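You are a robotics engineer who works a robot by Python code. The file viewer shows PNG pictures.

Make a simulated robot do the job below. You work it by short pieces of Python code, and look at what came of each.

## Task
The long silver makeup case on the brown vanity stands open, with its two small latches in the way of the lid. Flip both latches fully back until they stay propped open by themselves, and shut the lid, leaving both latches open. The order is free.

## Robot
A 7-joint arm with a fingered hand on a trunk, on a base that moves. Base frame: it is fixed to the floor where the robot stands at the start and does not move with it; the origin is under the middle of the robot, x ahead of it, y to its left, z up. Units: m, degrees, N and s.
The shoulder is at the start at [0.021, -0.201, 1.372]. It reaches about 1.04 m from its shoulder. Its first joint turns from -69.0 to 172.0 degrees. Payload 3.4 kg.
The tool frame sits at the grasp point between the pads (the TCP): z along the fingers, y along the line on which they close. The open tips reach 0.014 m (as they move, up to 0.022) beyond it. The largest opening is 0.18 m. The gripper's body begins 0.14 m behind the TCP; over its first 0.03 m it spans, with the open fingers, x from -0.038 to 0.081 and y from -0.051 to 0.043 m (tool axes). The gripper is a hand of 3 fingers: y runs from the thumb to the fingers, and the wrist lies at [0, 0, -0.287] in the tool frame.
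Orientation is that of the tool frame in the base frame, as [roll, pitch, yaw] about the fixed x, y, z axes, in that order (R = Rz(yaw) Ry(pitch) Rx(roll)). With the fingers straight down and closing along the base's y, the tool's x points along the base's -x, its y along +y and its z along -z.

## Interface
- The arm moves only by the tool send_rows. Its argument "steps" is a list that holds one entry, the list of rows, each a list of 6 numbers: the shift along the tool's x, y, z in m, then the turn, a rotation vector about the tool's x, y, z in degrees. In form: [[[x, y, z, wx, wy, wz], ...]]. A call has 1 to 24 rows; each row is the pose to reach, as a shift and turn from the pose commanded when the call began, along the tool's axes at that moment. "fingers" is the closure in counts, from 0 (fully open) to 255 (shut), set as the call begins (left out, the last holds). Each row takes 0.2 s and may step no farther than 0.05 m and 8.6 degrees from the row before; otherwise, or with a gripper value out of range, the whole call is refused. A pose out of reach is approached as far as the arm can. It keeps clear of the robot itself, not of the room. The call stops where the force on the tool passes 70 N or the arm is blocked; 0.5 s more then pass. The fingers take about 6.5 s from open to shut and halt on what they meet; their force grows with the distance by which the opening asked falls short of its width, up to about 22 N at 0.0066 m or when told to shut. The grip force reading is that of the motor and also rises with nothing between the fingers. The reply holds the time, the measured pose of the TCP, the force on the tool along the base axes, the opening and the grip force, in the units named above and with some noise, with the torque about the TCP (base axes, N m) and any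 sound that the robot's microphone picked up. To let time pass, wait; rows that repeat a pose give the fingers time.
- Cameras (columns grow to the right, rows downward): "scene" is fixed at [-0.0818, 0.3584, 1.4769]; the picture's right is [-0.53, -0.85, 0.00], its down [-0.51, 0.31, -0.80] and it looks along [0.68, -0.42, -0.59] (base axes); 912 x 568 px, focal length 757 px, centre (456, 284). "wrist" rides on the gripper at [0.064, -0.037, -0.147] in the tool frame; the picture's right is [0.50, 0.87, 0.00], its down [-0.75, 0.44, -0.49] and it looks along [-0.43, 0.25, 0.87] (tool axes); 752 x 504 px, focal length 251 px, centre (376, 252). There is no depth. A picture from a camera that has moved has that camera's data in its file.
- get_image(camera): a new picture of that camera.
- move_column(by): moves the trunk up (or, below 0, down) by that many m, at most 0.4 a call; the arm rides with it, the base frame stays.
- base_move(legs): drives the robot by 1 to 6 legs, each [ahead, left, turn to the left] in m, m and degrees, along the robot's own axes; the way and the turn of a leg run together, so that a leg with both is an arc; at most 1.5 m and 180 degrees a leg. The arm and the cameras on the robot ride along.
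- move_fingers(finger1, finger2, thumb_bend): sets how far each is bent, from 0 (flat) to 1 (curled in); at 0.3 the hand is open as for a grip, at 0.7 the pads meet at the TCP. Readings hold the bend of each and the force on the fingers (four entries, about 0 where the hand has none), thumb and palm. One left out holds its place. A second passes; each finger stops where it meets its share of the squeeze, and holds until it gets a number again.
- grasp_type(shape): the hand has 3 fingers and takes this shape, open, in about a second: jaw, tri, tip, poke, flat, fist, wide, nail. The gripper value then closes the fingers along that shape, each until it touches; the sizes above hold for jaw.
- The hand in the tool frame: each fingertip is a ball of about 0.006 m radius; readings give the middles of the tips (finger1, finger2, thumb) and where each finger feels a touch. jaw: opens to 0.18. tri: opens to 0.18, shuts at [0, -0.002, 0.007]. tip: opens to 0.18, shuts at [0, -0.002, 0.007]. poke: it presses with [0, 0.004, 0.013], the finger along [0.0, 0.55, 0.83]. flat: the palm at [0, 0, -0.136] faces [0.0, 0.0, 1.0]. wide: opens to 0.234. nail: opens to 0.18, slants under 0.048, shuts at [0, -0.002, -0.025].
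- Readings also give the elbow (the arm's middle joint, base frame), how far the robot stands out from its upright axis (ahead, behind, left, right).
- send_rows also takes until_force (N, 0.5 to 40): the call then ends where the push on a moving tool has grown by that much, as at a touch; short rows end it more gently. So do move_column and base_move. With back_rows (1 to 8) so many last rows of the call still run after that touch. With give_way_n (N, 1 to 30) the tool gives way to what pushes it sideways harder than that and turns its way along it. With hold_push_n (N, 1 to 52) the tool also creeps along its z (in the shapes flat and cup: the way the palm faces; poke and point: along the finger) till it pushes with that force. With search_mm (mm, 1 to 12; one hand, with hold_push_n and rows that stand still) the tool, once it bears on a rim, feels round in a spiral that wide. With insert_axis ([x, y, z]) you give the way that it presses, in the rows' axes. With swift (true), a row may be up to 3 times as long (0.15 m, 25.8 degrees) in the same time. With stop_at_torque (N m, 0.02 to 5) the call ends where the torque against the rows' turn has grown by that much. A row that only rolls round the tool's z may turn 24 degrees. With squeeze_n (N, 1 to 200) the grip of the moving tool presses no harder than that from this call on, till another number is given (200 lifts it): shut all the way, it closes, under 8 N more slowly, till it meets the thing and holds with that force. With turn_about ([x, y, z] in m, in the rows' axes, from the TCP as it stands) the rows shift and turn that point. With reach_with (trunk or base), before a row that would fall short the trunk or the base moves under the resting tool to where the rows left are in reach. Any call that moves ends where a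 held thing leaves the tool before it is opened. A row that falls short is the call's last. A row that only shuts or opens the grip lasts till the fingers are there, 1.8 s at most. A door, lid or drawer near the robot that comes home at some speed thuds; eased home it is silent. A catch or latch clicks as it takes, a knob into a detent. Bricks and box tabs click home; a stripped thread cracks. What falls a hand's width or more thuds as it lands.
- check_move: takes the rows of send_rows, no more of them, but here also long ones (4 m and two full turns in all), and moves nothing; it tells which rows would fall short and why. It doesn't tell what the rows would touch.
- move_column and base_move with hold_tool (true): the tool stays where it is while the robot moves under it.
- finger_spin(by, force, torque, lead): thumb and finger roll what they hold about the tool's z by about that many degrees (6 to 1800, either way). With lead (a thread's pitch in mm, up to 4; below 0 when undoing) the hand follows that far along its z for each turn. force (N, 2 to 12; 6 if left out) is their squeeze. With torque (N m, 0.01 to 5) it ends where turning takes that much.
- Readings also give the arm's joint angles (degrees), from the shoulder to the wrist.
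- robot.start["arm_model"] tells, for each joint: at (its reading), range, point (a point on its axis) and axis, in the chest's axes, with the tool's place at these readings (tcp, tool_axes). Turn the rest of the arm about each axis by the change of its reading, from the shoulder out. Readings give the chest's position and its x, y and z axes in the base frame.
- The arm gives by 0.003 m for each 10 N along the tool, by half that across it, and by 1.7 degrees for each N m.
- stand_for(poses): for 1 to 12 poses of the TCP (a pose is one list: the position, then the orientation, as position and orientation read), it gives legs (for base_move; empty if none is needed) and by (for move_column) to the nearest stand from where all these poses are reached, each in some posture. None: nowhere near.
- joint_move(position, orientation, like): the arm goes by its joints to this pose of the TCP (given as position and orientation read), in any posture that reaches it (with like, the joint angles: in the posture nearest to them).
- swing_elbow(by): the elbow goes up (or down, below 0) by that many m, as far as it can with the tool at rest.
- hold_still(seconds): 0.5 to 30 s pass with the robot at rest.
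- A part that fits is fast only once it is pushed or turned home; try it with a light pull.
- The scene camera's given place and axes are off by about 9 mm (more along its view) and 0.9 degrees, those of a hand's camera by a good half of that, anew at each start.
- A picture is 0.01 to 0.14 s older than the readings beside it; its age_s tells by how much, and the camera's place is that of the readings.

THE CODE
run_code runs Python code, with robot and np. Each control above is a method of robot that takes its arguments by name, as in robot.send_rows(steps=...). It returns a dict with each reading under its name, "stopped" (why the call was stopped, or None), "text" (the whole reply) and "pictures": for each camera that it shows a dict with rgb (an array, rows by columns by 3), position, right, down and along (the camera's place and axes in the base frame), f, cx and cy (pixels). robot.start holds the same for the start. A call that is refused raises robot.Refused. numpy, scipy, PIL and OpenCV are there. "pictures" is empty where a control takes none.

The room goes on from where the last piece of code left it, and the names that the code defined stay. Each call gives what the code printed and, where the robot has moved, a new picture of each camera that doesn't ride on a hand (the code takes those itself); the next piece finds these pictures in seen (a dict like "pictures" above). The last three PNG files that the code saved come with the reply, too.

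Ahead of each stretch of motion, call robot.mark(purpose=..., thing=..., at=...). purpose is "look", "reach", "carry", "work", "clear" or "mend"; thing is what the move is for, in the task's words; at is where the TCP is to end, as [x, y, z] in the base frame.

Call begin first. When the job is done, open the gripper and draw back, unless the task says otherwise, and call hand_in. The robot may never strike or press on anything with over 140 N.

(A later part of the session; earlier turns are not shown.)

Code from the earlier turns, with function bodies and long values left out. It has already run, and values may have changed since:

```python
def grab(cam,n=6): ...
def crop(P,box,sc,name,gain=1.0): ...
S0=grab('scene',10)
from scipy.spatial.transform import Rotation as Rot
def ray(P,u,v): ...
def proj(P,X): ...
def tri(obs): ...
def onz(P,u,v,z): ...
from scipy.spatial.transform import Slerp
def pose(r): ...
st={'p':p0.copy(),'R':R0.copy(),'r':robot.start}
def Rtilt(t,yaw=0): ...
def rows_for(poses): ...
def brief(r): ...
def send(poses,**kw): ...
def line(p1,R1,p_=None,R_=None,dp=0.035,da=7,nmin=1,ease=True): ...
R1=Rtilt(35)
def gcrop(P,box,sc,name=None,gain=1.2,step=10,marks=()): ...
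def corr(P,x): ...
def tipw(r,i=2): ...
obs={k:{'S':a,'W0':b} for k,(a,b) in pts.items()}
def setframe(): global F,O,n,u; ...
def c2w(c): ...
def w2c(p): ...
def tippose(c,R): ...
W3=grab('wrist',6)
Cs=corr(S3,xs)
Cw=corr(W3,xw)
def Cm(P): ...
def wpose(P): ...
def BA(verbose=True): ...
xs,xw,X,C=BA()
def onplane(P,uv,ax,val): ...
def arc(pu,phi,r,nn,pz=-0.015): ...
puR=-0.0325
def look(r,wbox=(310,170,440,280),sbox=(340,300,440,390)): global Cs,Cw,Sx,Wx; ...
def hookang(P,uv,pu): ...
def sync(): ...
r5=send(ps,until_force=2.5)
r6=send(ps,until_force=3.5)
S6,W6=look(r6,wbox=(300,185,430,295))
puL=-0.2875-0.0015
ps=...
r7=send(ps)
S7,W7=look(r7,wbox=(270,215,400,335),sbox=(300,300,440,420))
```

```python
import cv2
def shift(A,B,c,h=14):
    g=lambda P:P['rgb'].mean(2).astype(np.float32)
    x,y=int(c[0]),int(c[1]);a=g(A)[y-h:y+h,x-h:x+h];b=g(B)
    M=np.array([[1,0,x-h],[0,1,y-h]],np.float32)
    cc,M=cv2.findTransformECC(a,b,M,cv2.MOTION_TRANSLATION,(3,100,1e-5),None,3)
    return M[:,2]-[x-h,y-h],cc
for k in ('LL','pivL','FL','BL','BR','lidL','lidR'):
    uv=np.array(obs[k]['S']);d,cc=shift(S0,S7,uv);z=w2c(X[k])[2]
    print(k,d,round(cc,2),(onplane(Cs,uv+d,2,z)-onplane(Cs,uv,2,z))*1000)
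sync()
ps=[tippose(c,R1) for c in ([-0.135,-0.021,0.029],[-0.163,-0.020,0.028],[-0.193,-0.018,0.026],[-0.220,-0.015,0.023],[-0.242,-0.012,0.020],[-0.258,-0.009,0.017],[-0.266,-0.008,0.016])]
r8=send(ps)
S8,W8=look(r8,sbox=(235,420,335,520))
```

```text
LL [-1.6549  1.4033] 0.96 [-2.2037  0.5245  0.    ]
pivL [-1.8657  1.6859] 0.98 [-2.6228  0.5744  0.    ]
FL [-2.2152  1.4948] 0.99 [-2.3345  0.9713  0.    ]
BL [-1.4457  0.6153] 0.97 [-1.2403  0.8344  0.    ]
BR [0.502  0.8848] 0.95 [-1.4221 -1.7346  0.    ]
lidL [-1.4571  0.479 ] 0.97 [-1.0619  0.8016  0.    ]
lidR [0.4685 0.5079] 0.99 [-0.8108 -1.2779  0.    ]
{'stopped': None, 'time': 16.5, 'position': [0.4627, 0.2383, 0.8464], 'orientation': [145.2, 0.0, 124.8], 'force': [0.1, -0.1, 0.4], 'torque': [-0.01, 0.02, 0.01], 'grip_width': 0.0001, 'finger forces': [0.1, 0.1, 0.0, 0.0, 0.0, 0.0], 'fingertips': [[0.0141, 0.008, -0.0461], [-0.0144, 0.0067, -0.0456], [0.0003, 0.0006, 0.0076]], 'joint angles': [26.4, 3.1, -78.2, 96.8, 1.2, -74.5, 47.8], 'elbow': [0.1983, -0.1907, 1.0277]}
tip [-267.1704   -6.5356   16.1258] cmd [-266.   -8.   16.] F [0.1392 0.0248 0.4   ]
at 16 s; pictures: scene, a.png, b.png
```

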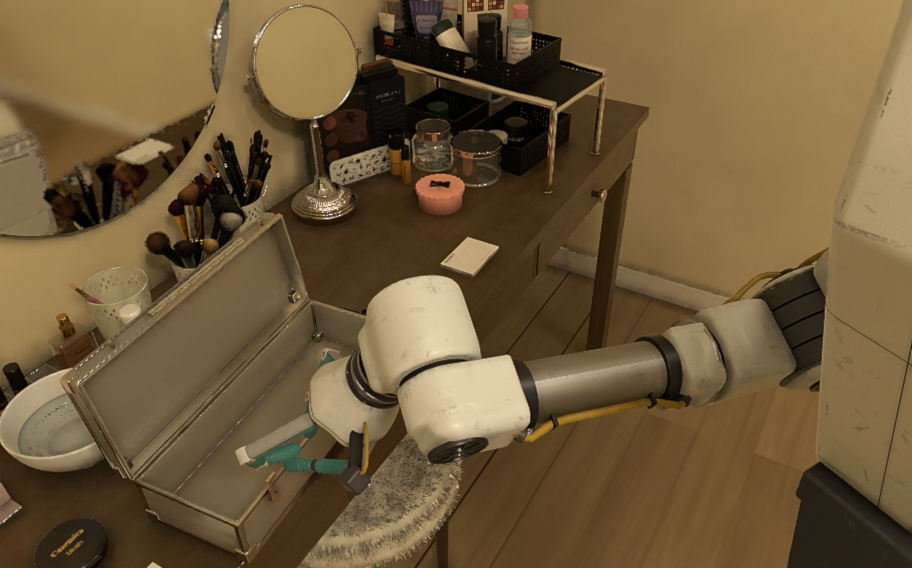

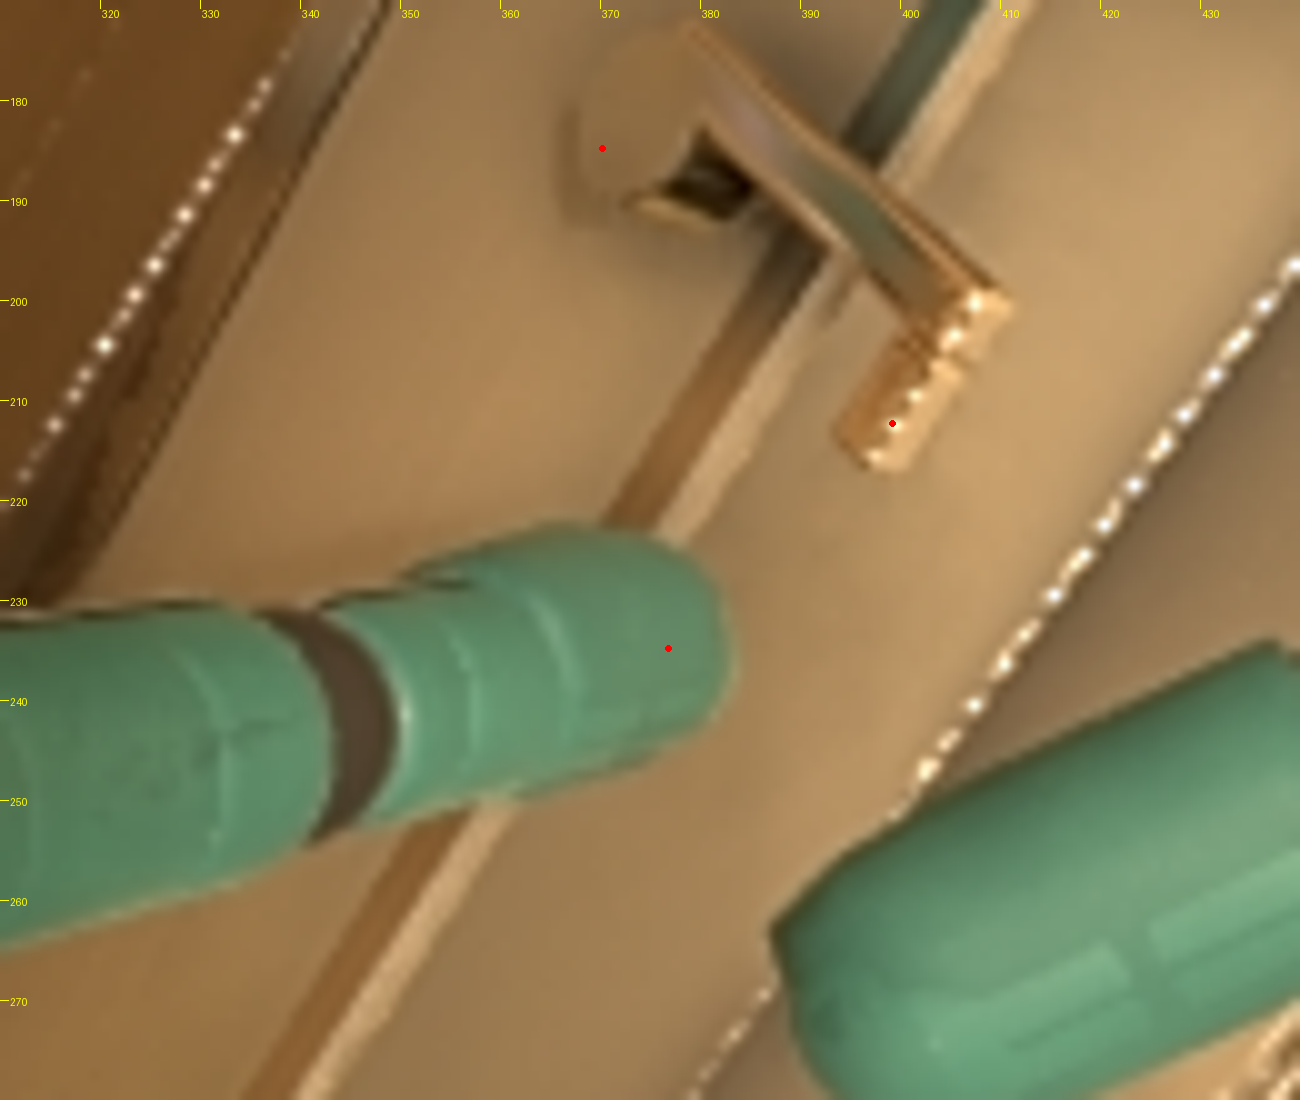

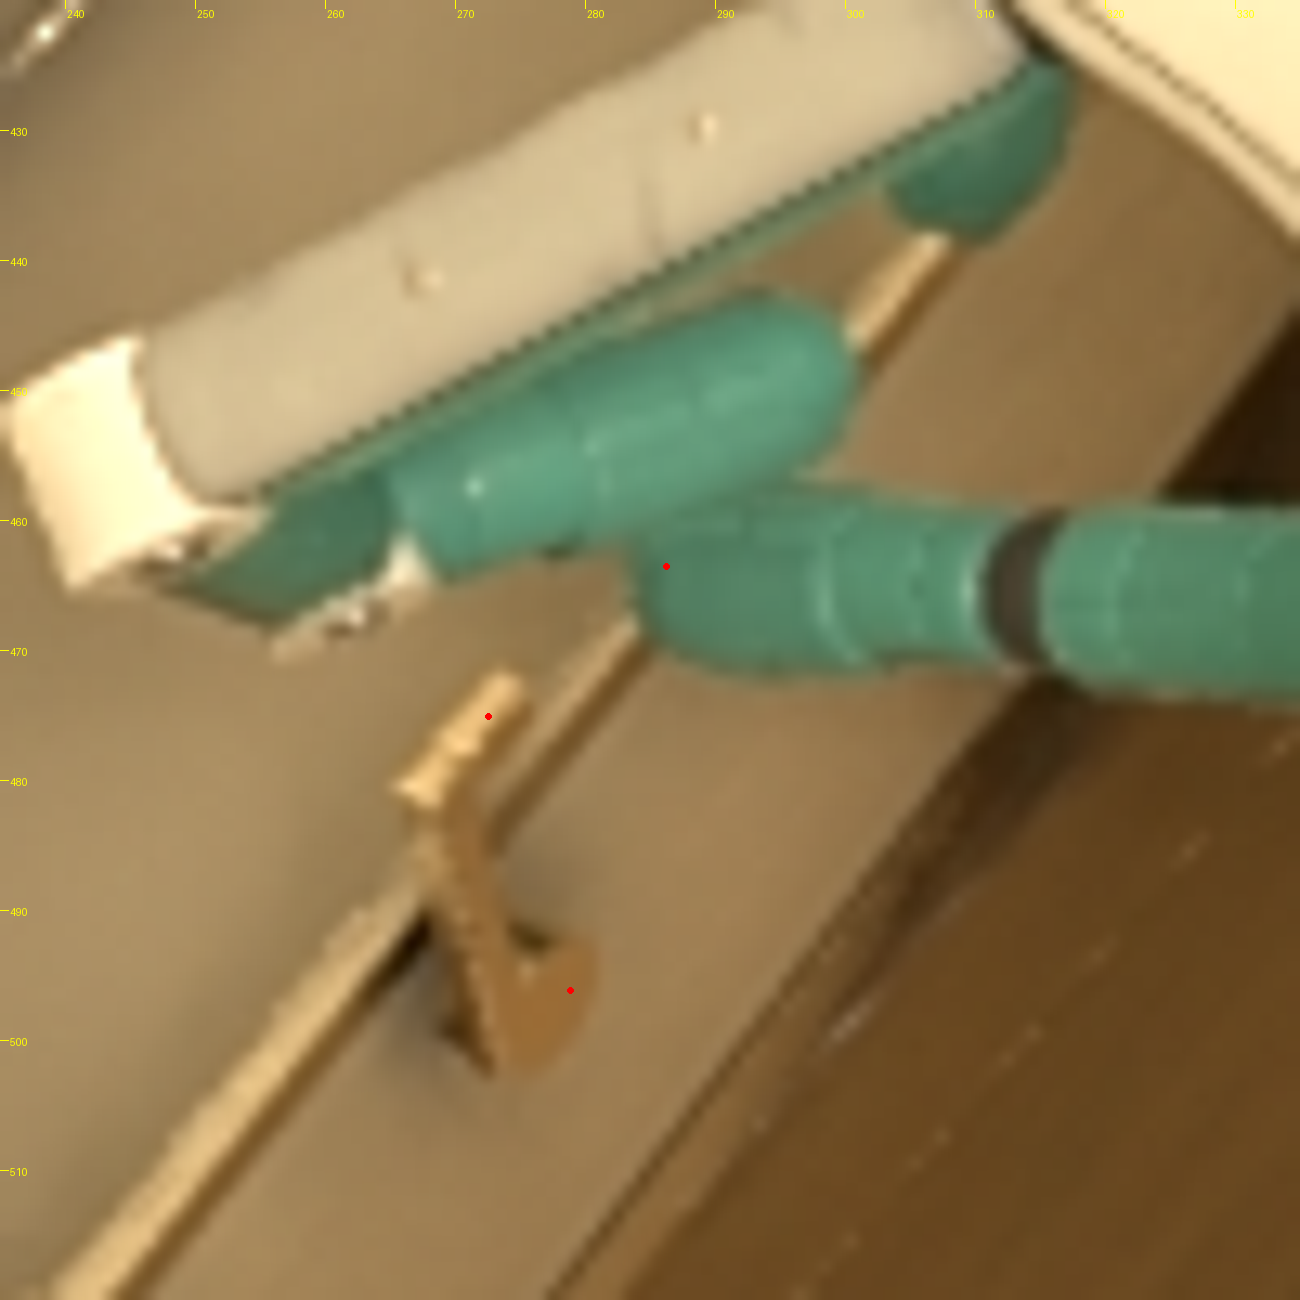

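```python
t,e=tri([(Cs,(289,464.5)),(Cw,(373.5,234.5))]);print('tip',w2c(t)*1000,e)
t,e=tri([(Cs,(276.8,497.7)),(Cw,(374,181.5))]);print('piv',w2c(t)*1000,e)
t,e=tri([(Cs,(270.6,476.3)),(Cw,(403.8,208))]);print('top',w2c(t)*1000,e)
puL=-0.2896
phs=[-26,-18,-9,0,9,18,26,33,39,43,46,49,52,55,58,61]
ps=[tippose(arc(puL,ph,0.032,-0.0068),R1) for ph in phs]
robot.mark(purpose='work',thing='left latch of the makeup case',at=[float(x) for x in ps[-4][0]])
r9=send(ps,until_force=3)
S9,W9=look(r9,wbox=(300,185,430,295),sbox=(215,450,315,550))
```

```text
tip [-267.5444  -10.3964   17.0075] [array([ 0. , -0.1]), array([ 0. , -0.1])]
piv [-290.9025   -5.5095  -13.4548] [array([ 0., -0.]), array([0., 0.])]
top [-291.7425   -4.7597   21.6552] [array([-0. ,  0.5]), array([0.1, 0.8])]
{'stopped': "stopped in row 16: the force on the tool changed by as much as was asked; the commanded pose now lies on the row's line, as far along as the tool got", 'time': 20.4, 'position': [0.4326, 0.2774, 0.8331], 'orientation': [145.2, 0.0, 124.8], 'force': [-0.5, -1.5, -0.2], 'torque': [0.01, -0.03, 0.0], 'grip_width': 0.0001, 'finger forces': [0.1, 0.1, 0.0, 0.1, 0.6, 0.0], 'fingertips': [[0.0141, 0.008, -0.0461], [-0.0144, 0.0067, -0.0456], [-0.0002, -0.0013, 0.0079]], 'joint angles': [24.3, -1.9, -80.7, 92.1, -2.5, -74.3, 50.1], 'elbow': [0.1806, -0.1577, 1.0266]}
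  >> touch: [-, -, [0.0018, 0.0025, 0.0134]]
  >> stopped in row 16: the force on the tool changed by as much as was asked; the commanded pose now lies on the row's line, as far along as the tool got
tip [-315.9614  -10.2544    1.4951] cmd [-316.1604   -9.5861    2.8118] F [ 0.9445 -1.268  -0.2   ]
at 20 s; pictures: scene, a.png, b.png
```

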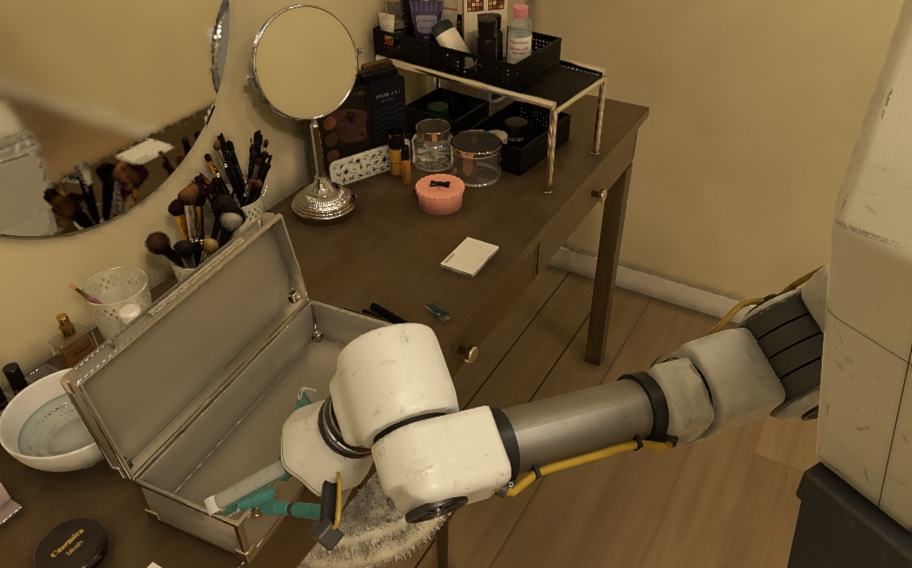

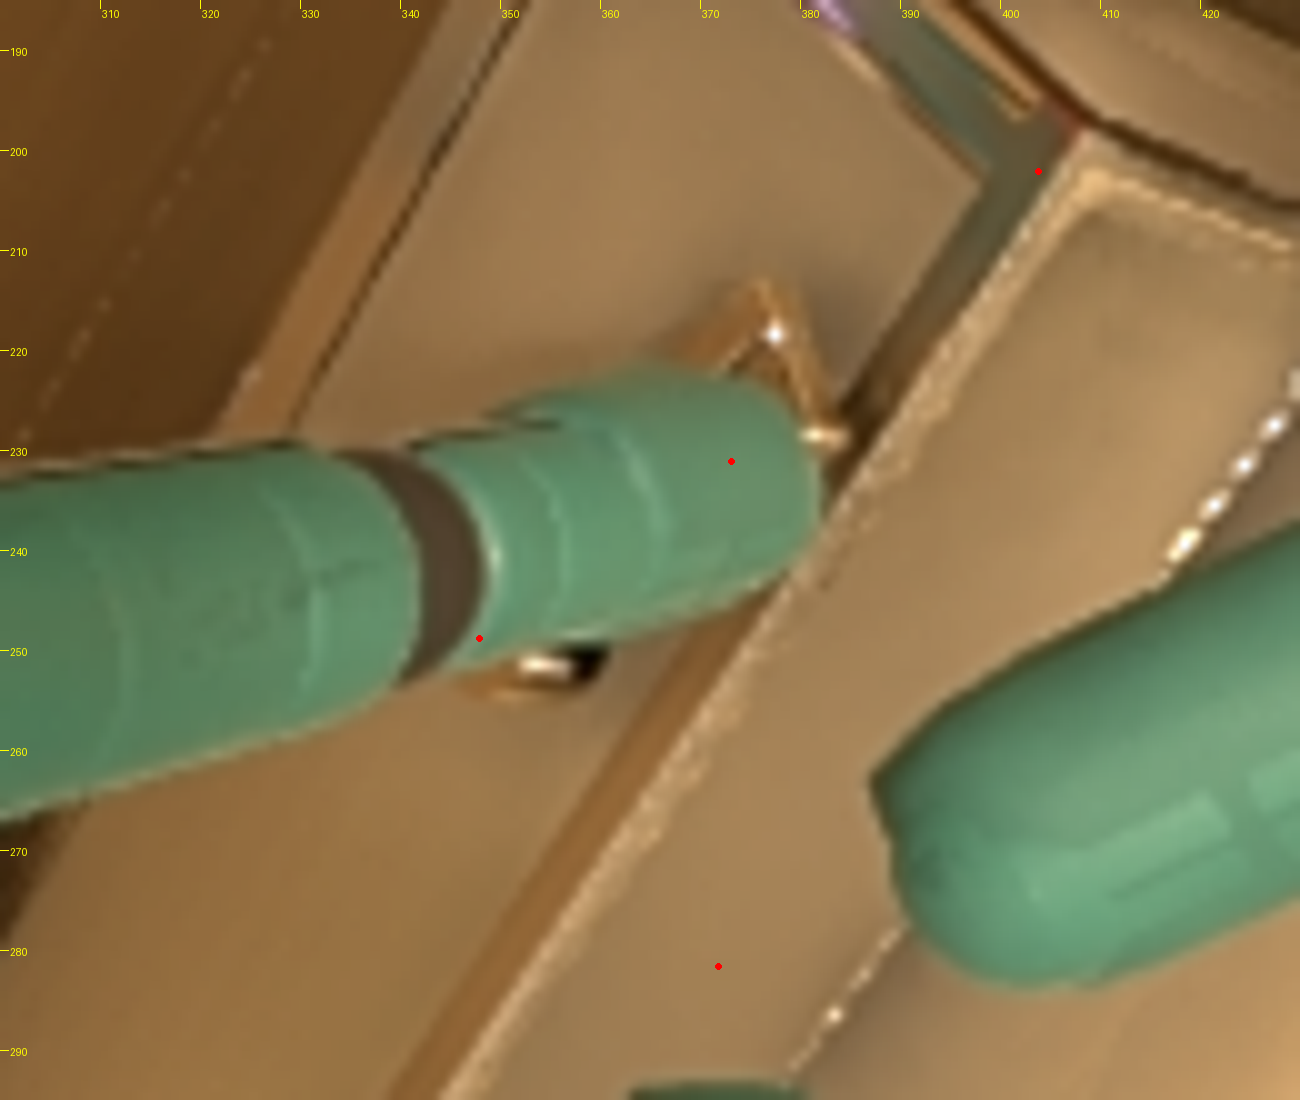

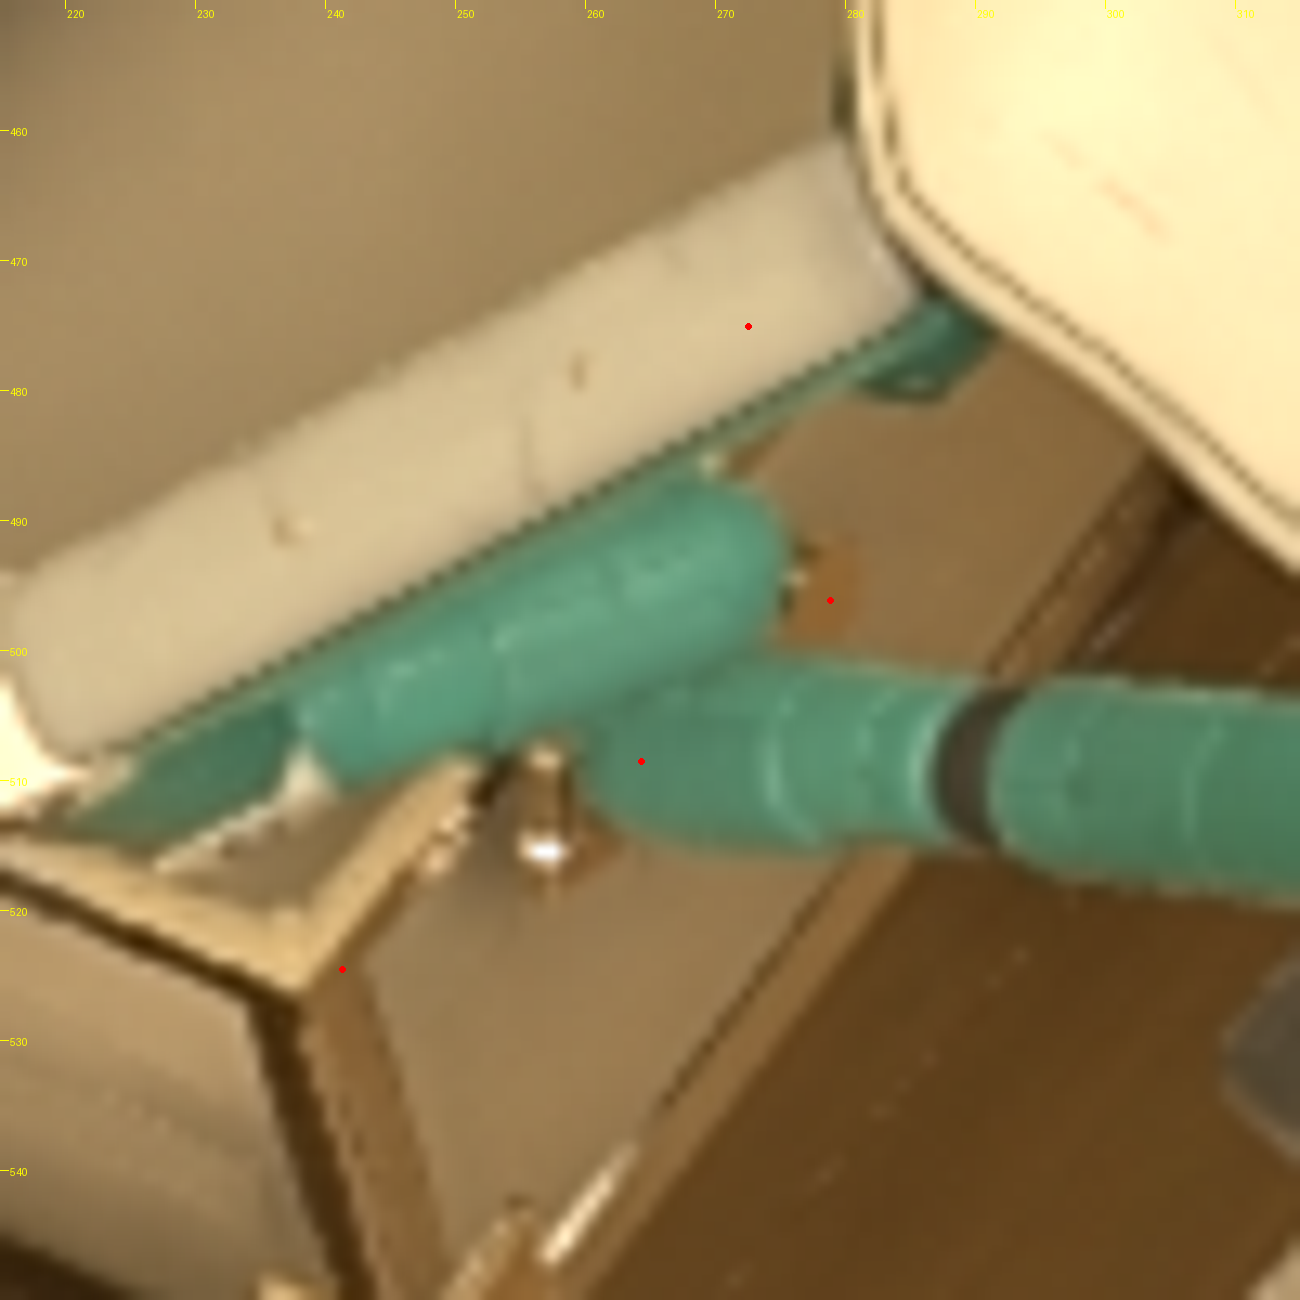

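```python
crop(W8,(0,0,752,504),2,'a.png');crop(W9,(0,0,752,504),2,'b.png')
gcrop(S9,(50,355,170,500),10,'c.png',1.6)
print(hookang(Cs,(257.5,519.3),puL-0.0005))
```

```text
(np.float64(66.59059975746658), np.float64(0.0351000809121622))
at 20 s; pictures: a.png, b.png, c.png
```

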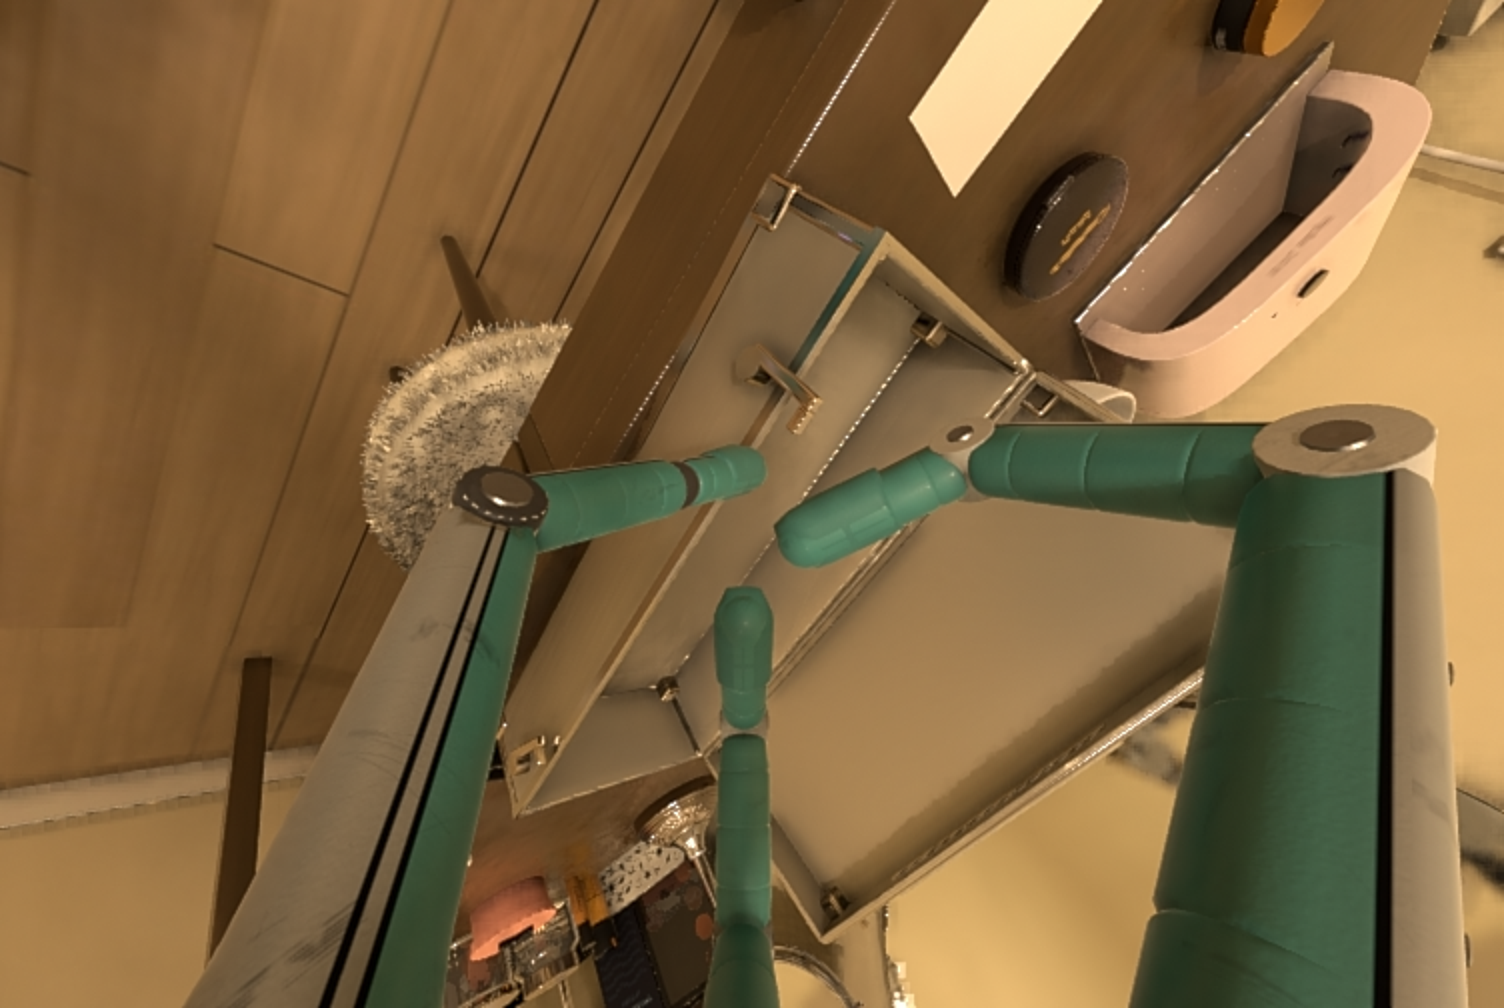

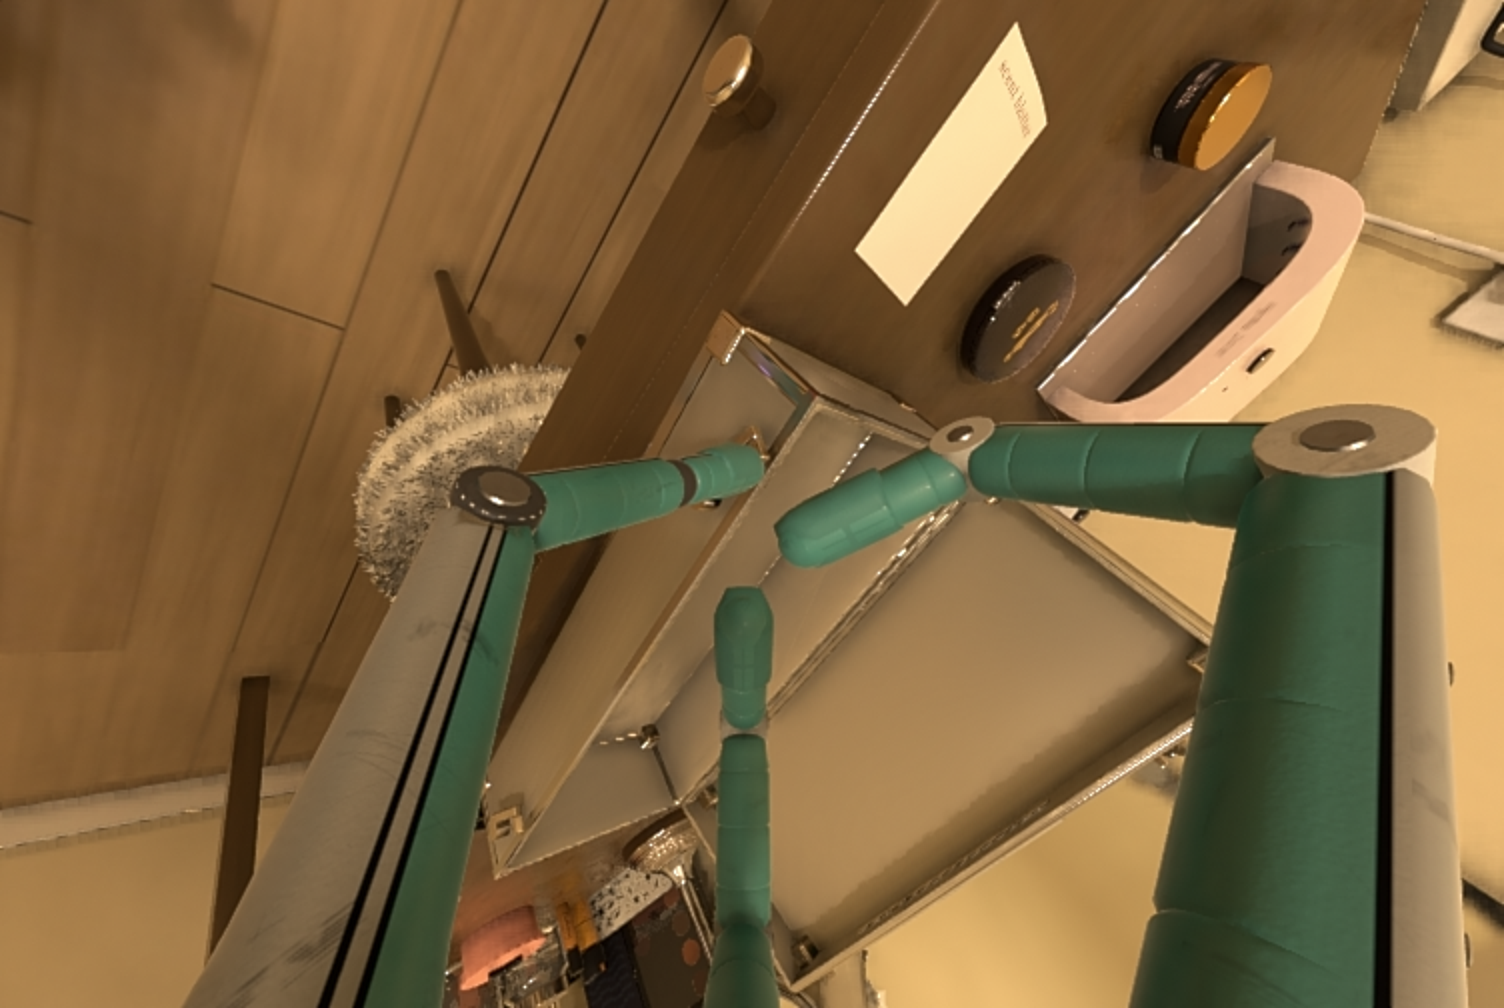

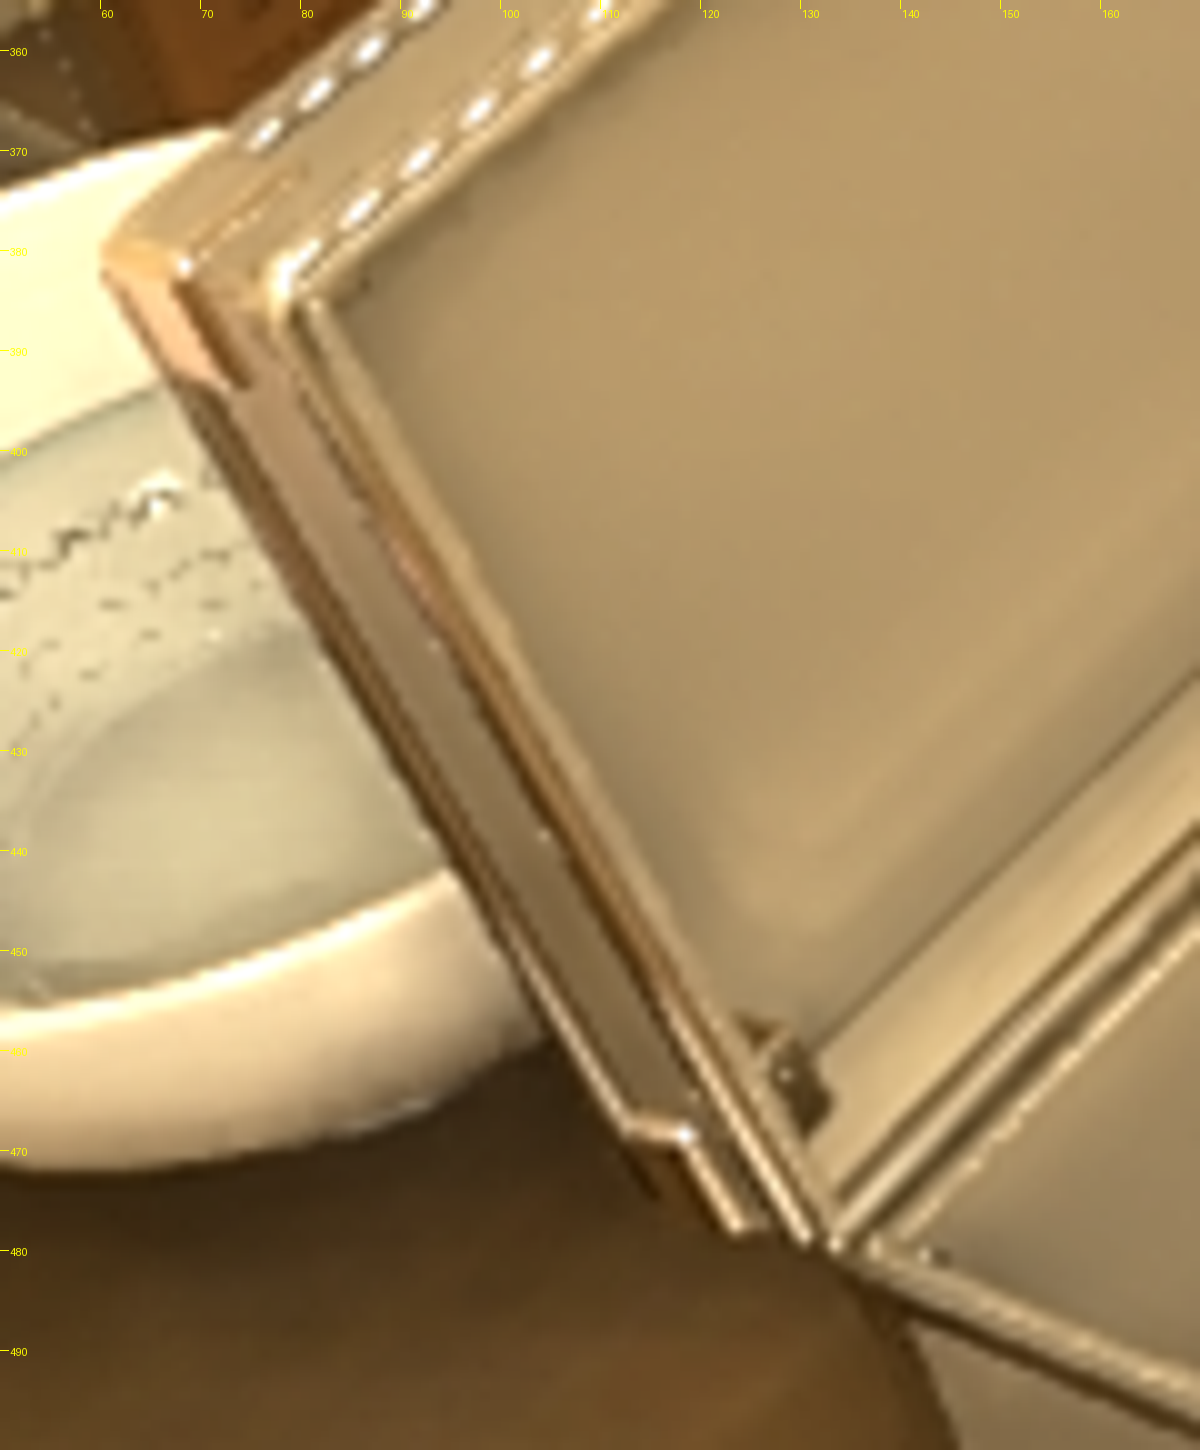

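```python
for nm,uv in dict(rim=(80,384),top=(60,380.5),hinge=(133,480),topmid=(88,430),rimmid=(107.5,430)).items(): print(nm,onplane(Cs,uv,0,-0.342)*1000)
# plan of the lid's arc
HN,HZ=0.138,0.001
def lidpt(th,rho,h,uu):
    a=np.radians(th);return np.array([uu,HN-rho*np.cos(a)+h*np.sin(a),HZ+rho*np.sin(a)+h*np.cos(a)])
UG=-0.19
chk=[(c2w([-0.27,-0.02,0.06]),R1),(c2w(lidpt(100,0.19,0.015,UG)),Rtilt(5))]+[(c2w(lidpt(th,0.13,0.015,UG)),Rtilt(t)) for th,t in ((100,5),(75,18),(50,32),(25,46),(3,60))]
print(robot.check_move(steps=[rows_for(chk)])['text'])
sync()
robot.mark(purpose='clear',thing='left latch of the makeup case',at=[float(x) for x in tippose([-0.285,-0.016,0.05],R1)[0]])
ps=[tippose(c,R1) for c in ([-0.3155,-0.0135,0.004],[-0.312,-0.018,0.012],[-0.302,-0.019,0.028],[-0.291,-0.018,0.043],[-0.285,-0.016,0.05])]
r10=send(ps)
S10,W10=look(r10,wbox=(300,130,430,240),sbox=(215,450,315,550))
```

```text
rim [-342.      159.1803  136.7262]
top [-342.      188.0283  130.2505]
hinge [-342.      139.3442    2.2566]
topmid [-342.      178.449    63.0685]
rimmid [-342.      146.8145   77.0135]
would fall short: row 2, 3 (row 2: joint 2 at its end (1 is at the shoulder); short by 0.037 m and 4.0 degrees; another posture of the arm reaches the last pose; with reach_with the robot looks for a place from which the rows are in reach)
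fingertips at the last pose, as now bent (base frame): [[0.487, 0.178, 0.878], [0.503, 0.154, 0.877], [0.53, 0.19, 0.843]]
{'stopped': None, 'time': 22.0, 'position': [0.4465, 0.2481, 0.8814], 'orientation': [145.0, 0.2, 124.4], 'force': [-0.8, -0.8, -0.6], 'torque': [0.0, -0.02, 0.01], 'grip_width': 0.0001, 'finger forces': [0.0, 0.0, 0.0, 0.0, 0.1, 0.0], 'fingertips': [[0.0141, 0.008, -0.0461], [-0.0144, 0.0067, -0.0456], [-0.0004, -0.0001, 0.0073]], 'joint angles': [25.6, 0.9, -77.4, 101.0, -0.1, -80.8, 47.2], 'elbow': [0.1932, -0.1784, 1.0239]}
tip [-283.726   -14.9488   50.9883] cmd [-285.  -16.   50.] F [ 0.1987 -1.1138 -0.6   ]
at 22 s; pictures: scene, a.png, b.png
```

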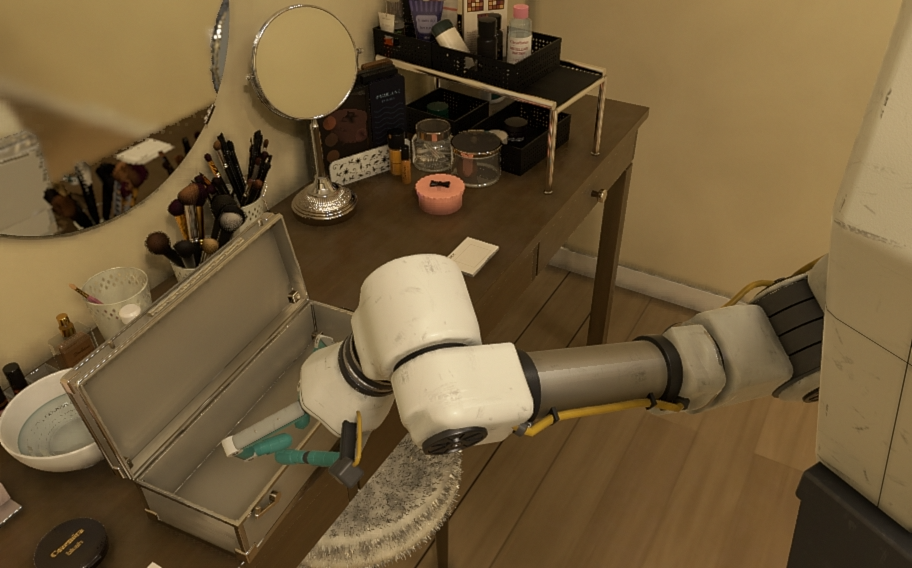

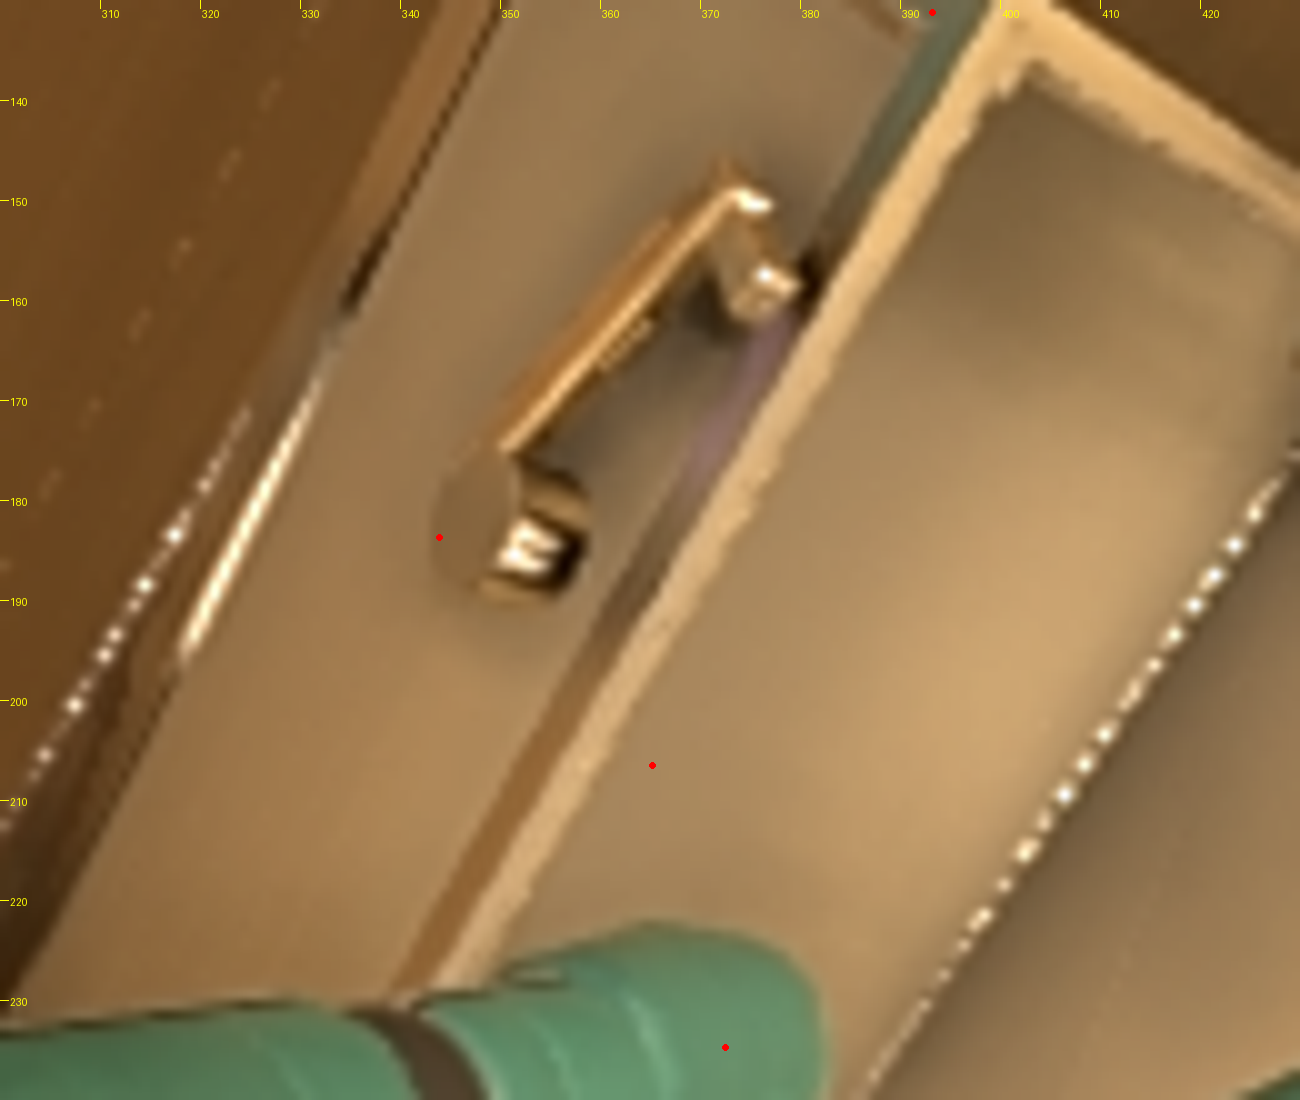

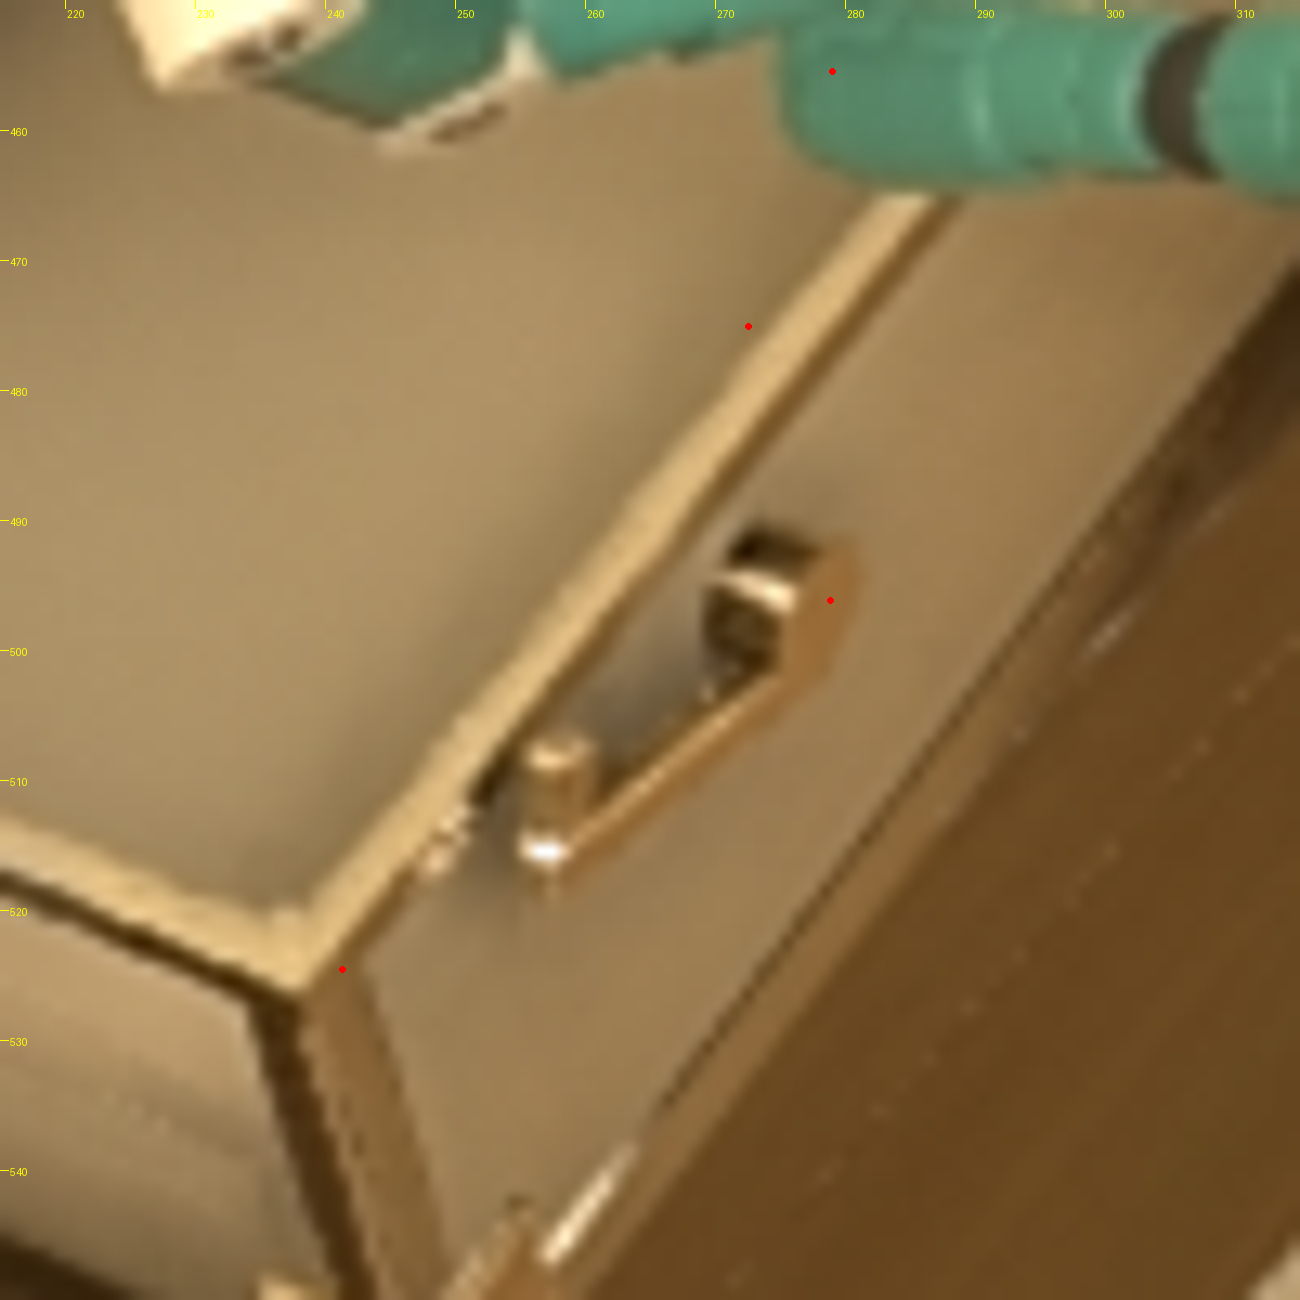

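```python
def stem(P,a,b,nn=-0.005):
    d=onplane(P,b,1,nn)-onplane(P,a,1,nn);return np.degrees(np.arctan2(-d[0],d[2]))
print('left',stem(Cw,(350.5,174.5),(373,149.8)),stem(Cs,(275,502),(259,514.5)),'right',stem(corr(W7,xw),(320.5,270.5),(335.5,257.8)),stem(corr(W6,xw),(364,221),(373.8,212)),'upright',stem(corr(W3,xw),(374,174.5),(401,200.5)))
for UG in (-0.2,-0.17,-0.14):
  for t0 in (10,15,20,25):
    chk=[(c2w([-0.24,0.04,0.15]),Rtilt((35+t0)/2)),(c2w(lidpt(100,0.165,0.005,UG)),Rtilt(t0))]+[(c2w(lidpt(th,0.125,0.018,UG)),Rtilt(t0+(60-t0)*(100-th)/100)) for th in (100,75,50,25,3)]
    print(UG,t0,robot.check_move(steps=[rows_for(chk)])['text'].split('\n')[0][:150])
```

```text
left 67.87968917879947 67.30942880131883 right 68.97712459117722 69.72102179674644 upright 0.001673861996219558
-0.2 10 would fall short: row 2, 3 (row 2: joint 2 at its end (1 is at the shoulder); short by 0.009 m and 1.0 degrees; another posture of the arm reaches the
-0.2 15 every row is in reach
-0.2 20 every row is in reach
-0.2 25 every row is in reach
-0.17 10 would fall short: row 2, 3 (row 2: joint 2 at its end (1 is at the shoulder); short by 0.006 m and 1.0 degrees; another posture of the arm reaches the
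-0.17 15 every row is in reach
-0.17 20 every row is in reach
-0.17 25 every row is in reach
-0.14 10 would fall short: row 2, 3 (row 2: joint 2 at its end (1 is at the shoulder); short by 0.004 m and 0.0 degrees; another posture of the arm reaches the
-0.14 15 every row is in reach
-0.14 20 every row is in reach
-0.14 25 every row is in reach
at 22 s; pictures: scene
```

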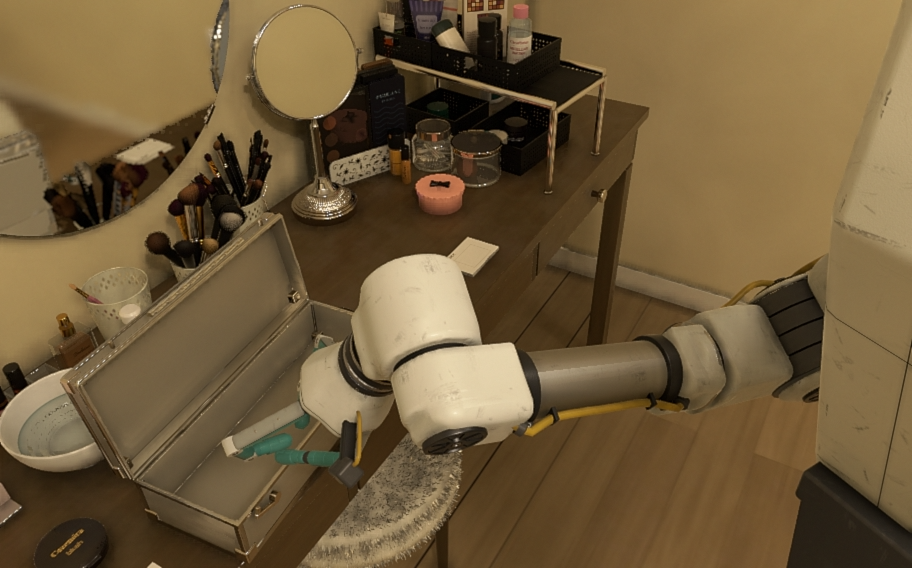

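```python
UG=-0.195;T0=20
pL=c2w(lidpt(100,0.162,0.004,UG))
robot.mark(purpose='reach',thing='lid of the makeup case',at=[float(x) for x in c2w(lidpt(100,0.123,0.016,UG))])
r=robot.move_fingers(finger1=0.56,finger2=0.56,thumb_bend=0.56);brief(r);st['r']=r;print(r['bend'],r['shape'])
def bez(P0,P1,P2,Ra,Rb,N):
    s=np.arange(1,N+1)/N;s=0.5*s+0.5*(3*s**2-2*s**3);sl=Slerp([0,1],Rot.from_matrix([Ra,Rb]))
    return [((1-x)**2*P0+2*x*(1-x)*P1+x*x*P2,sl(min(x,1)).as_matrix()) for x in s]
ps=bez(st['p'],c2w([-0.235,0.02,0.185]),pL,st['R'],Rtilt(T0),11)
tips=np.array(r['fingertips'])
def lidco(c,th=100):
    a=np.radians(th);d=np.array([c[1]-HN,c[2]-HZ]);return np.array([d@[-np.cos(a),np.sin(a)],d@[np.sin(a),np.cos(a)]])
def clear(c):
    rho,h=lidco(c);return np.hypot(max(rho-0.138,0),max(-h,h-0.03,0))
cl=[min(clear(w2c(p+R@t)) for t in tips) for p,R in ps];print(np.array(cl))
if min(cl)>0.016:
    r11=send(ps)
    S11=grab('scene',6);W11=grab('wrist',6)
    crop(W11,(0,0,752,504),2,'a.png');gcrop(S11,(80,150,340,400),5,'b.png',1.5)
```

```text
{'stopped': None, 'time': 23.4, 'position': [0.4465, 0.2483, 0.8813], 'orientation': [145.0, 0.2, 124.4], 'force': [0.4, -0.4, -0.1], 'torque': [0.02, 0.04, 0.0], 'grip_width': 0.0357, 'finger forces': [0.0, 0.1, 0.0, 0.0, 0.1, 0.0], 'fingertips': [[0.0048, 0.0011, -0.026], [-0.0051, 0.001, -0.0267], [0.0004, -0.0368, 0.0065]], 'joint angles': [25.6, 0.9, -77.4, 101.0, -0.2, -80.8, 47.2], 'elbow': [0.1932, -0.1784, 1.0239]}
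[0.75, 0.75, 0.56] fingers
[0.1802 0.1751 0.1669 0.1549 0.1388 0.1204 0.1009 0.0815 0.0622 0.0412
 0.0246]
{'stopped': None, 'time': 26.3, 'position': [0.6541, 0.2834, 0.9851], 'orientation': [159.9, 0.2, 124.6], 'force': [0.3, -0.3, 0.5], 'torque': [-0.01, 0.03, -0.01], 'grip_width': 0.0502, 'finger forces': [0.0, 0.0, 0.0, 0.0, 0.0, 0.0], 'fingertips': [[0.0332, 0.0187, 0.0068], [-0.0324, 0.0186, 0.0061], [0.0001, -0.0379, 0.0072]], 'joint angles': [60.0, -19.0, -63.6, 56.0, 35.4, -82.5, 29.0], 'elbow': [0.3355, -0.0457, 1.2061]}
at 26 s; pictures: scene, a.png, b.png
```

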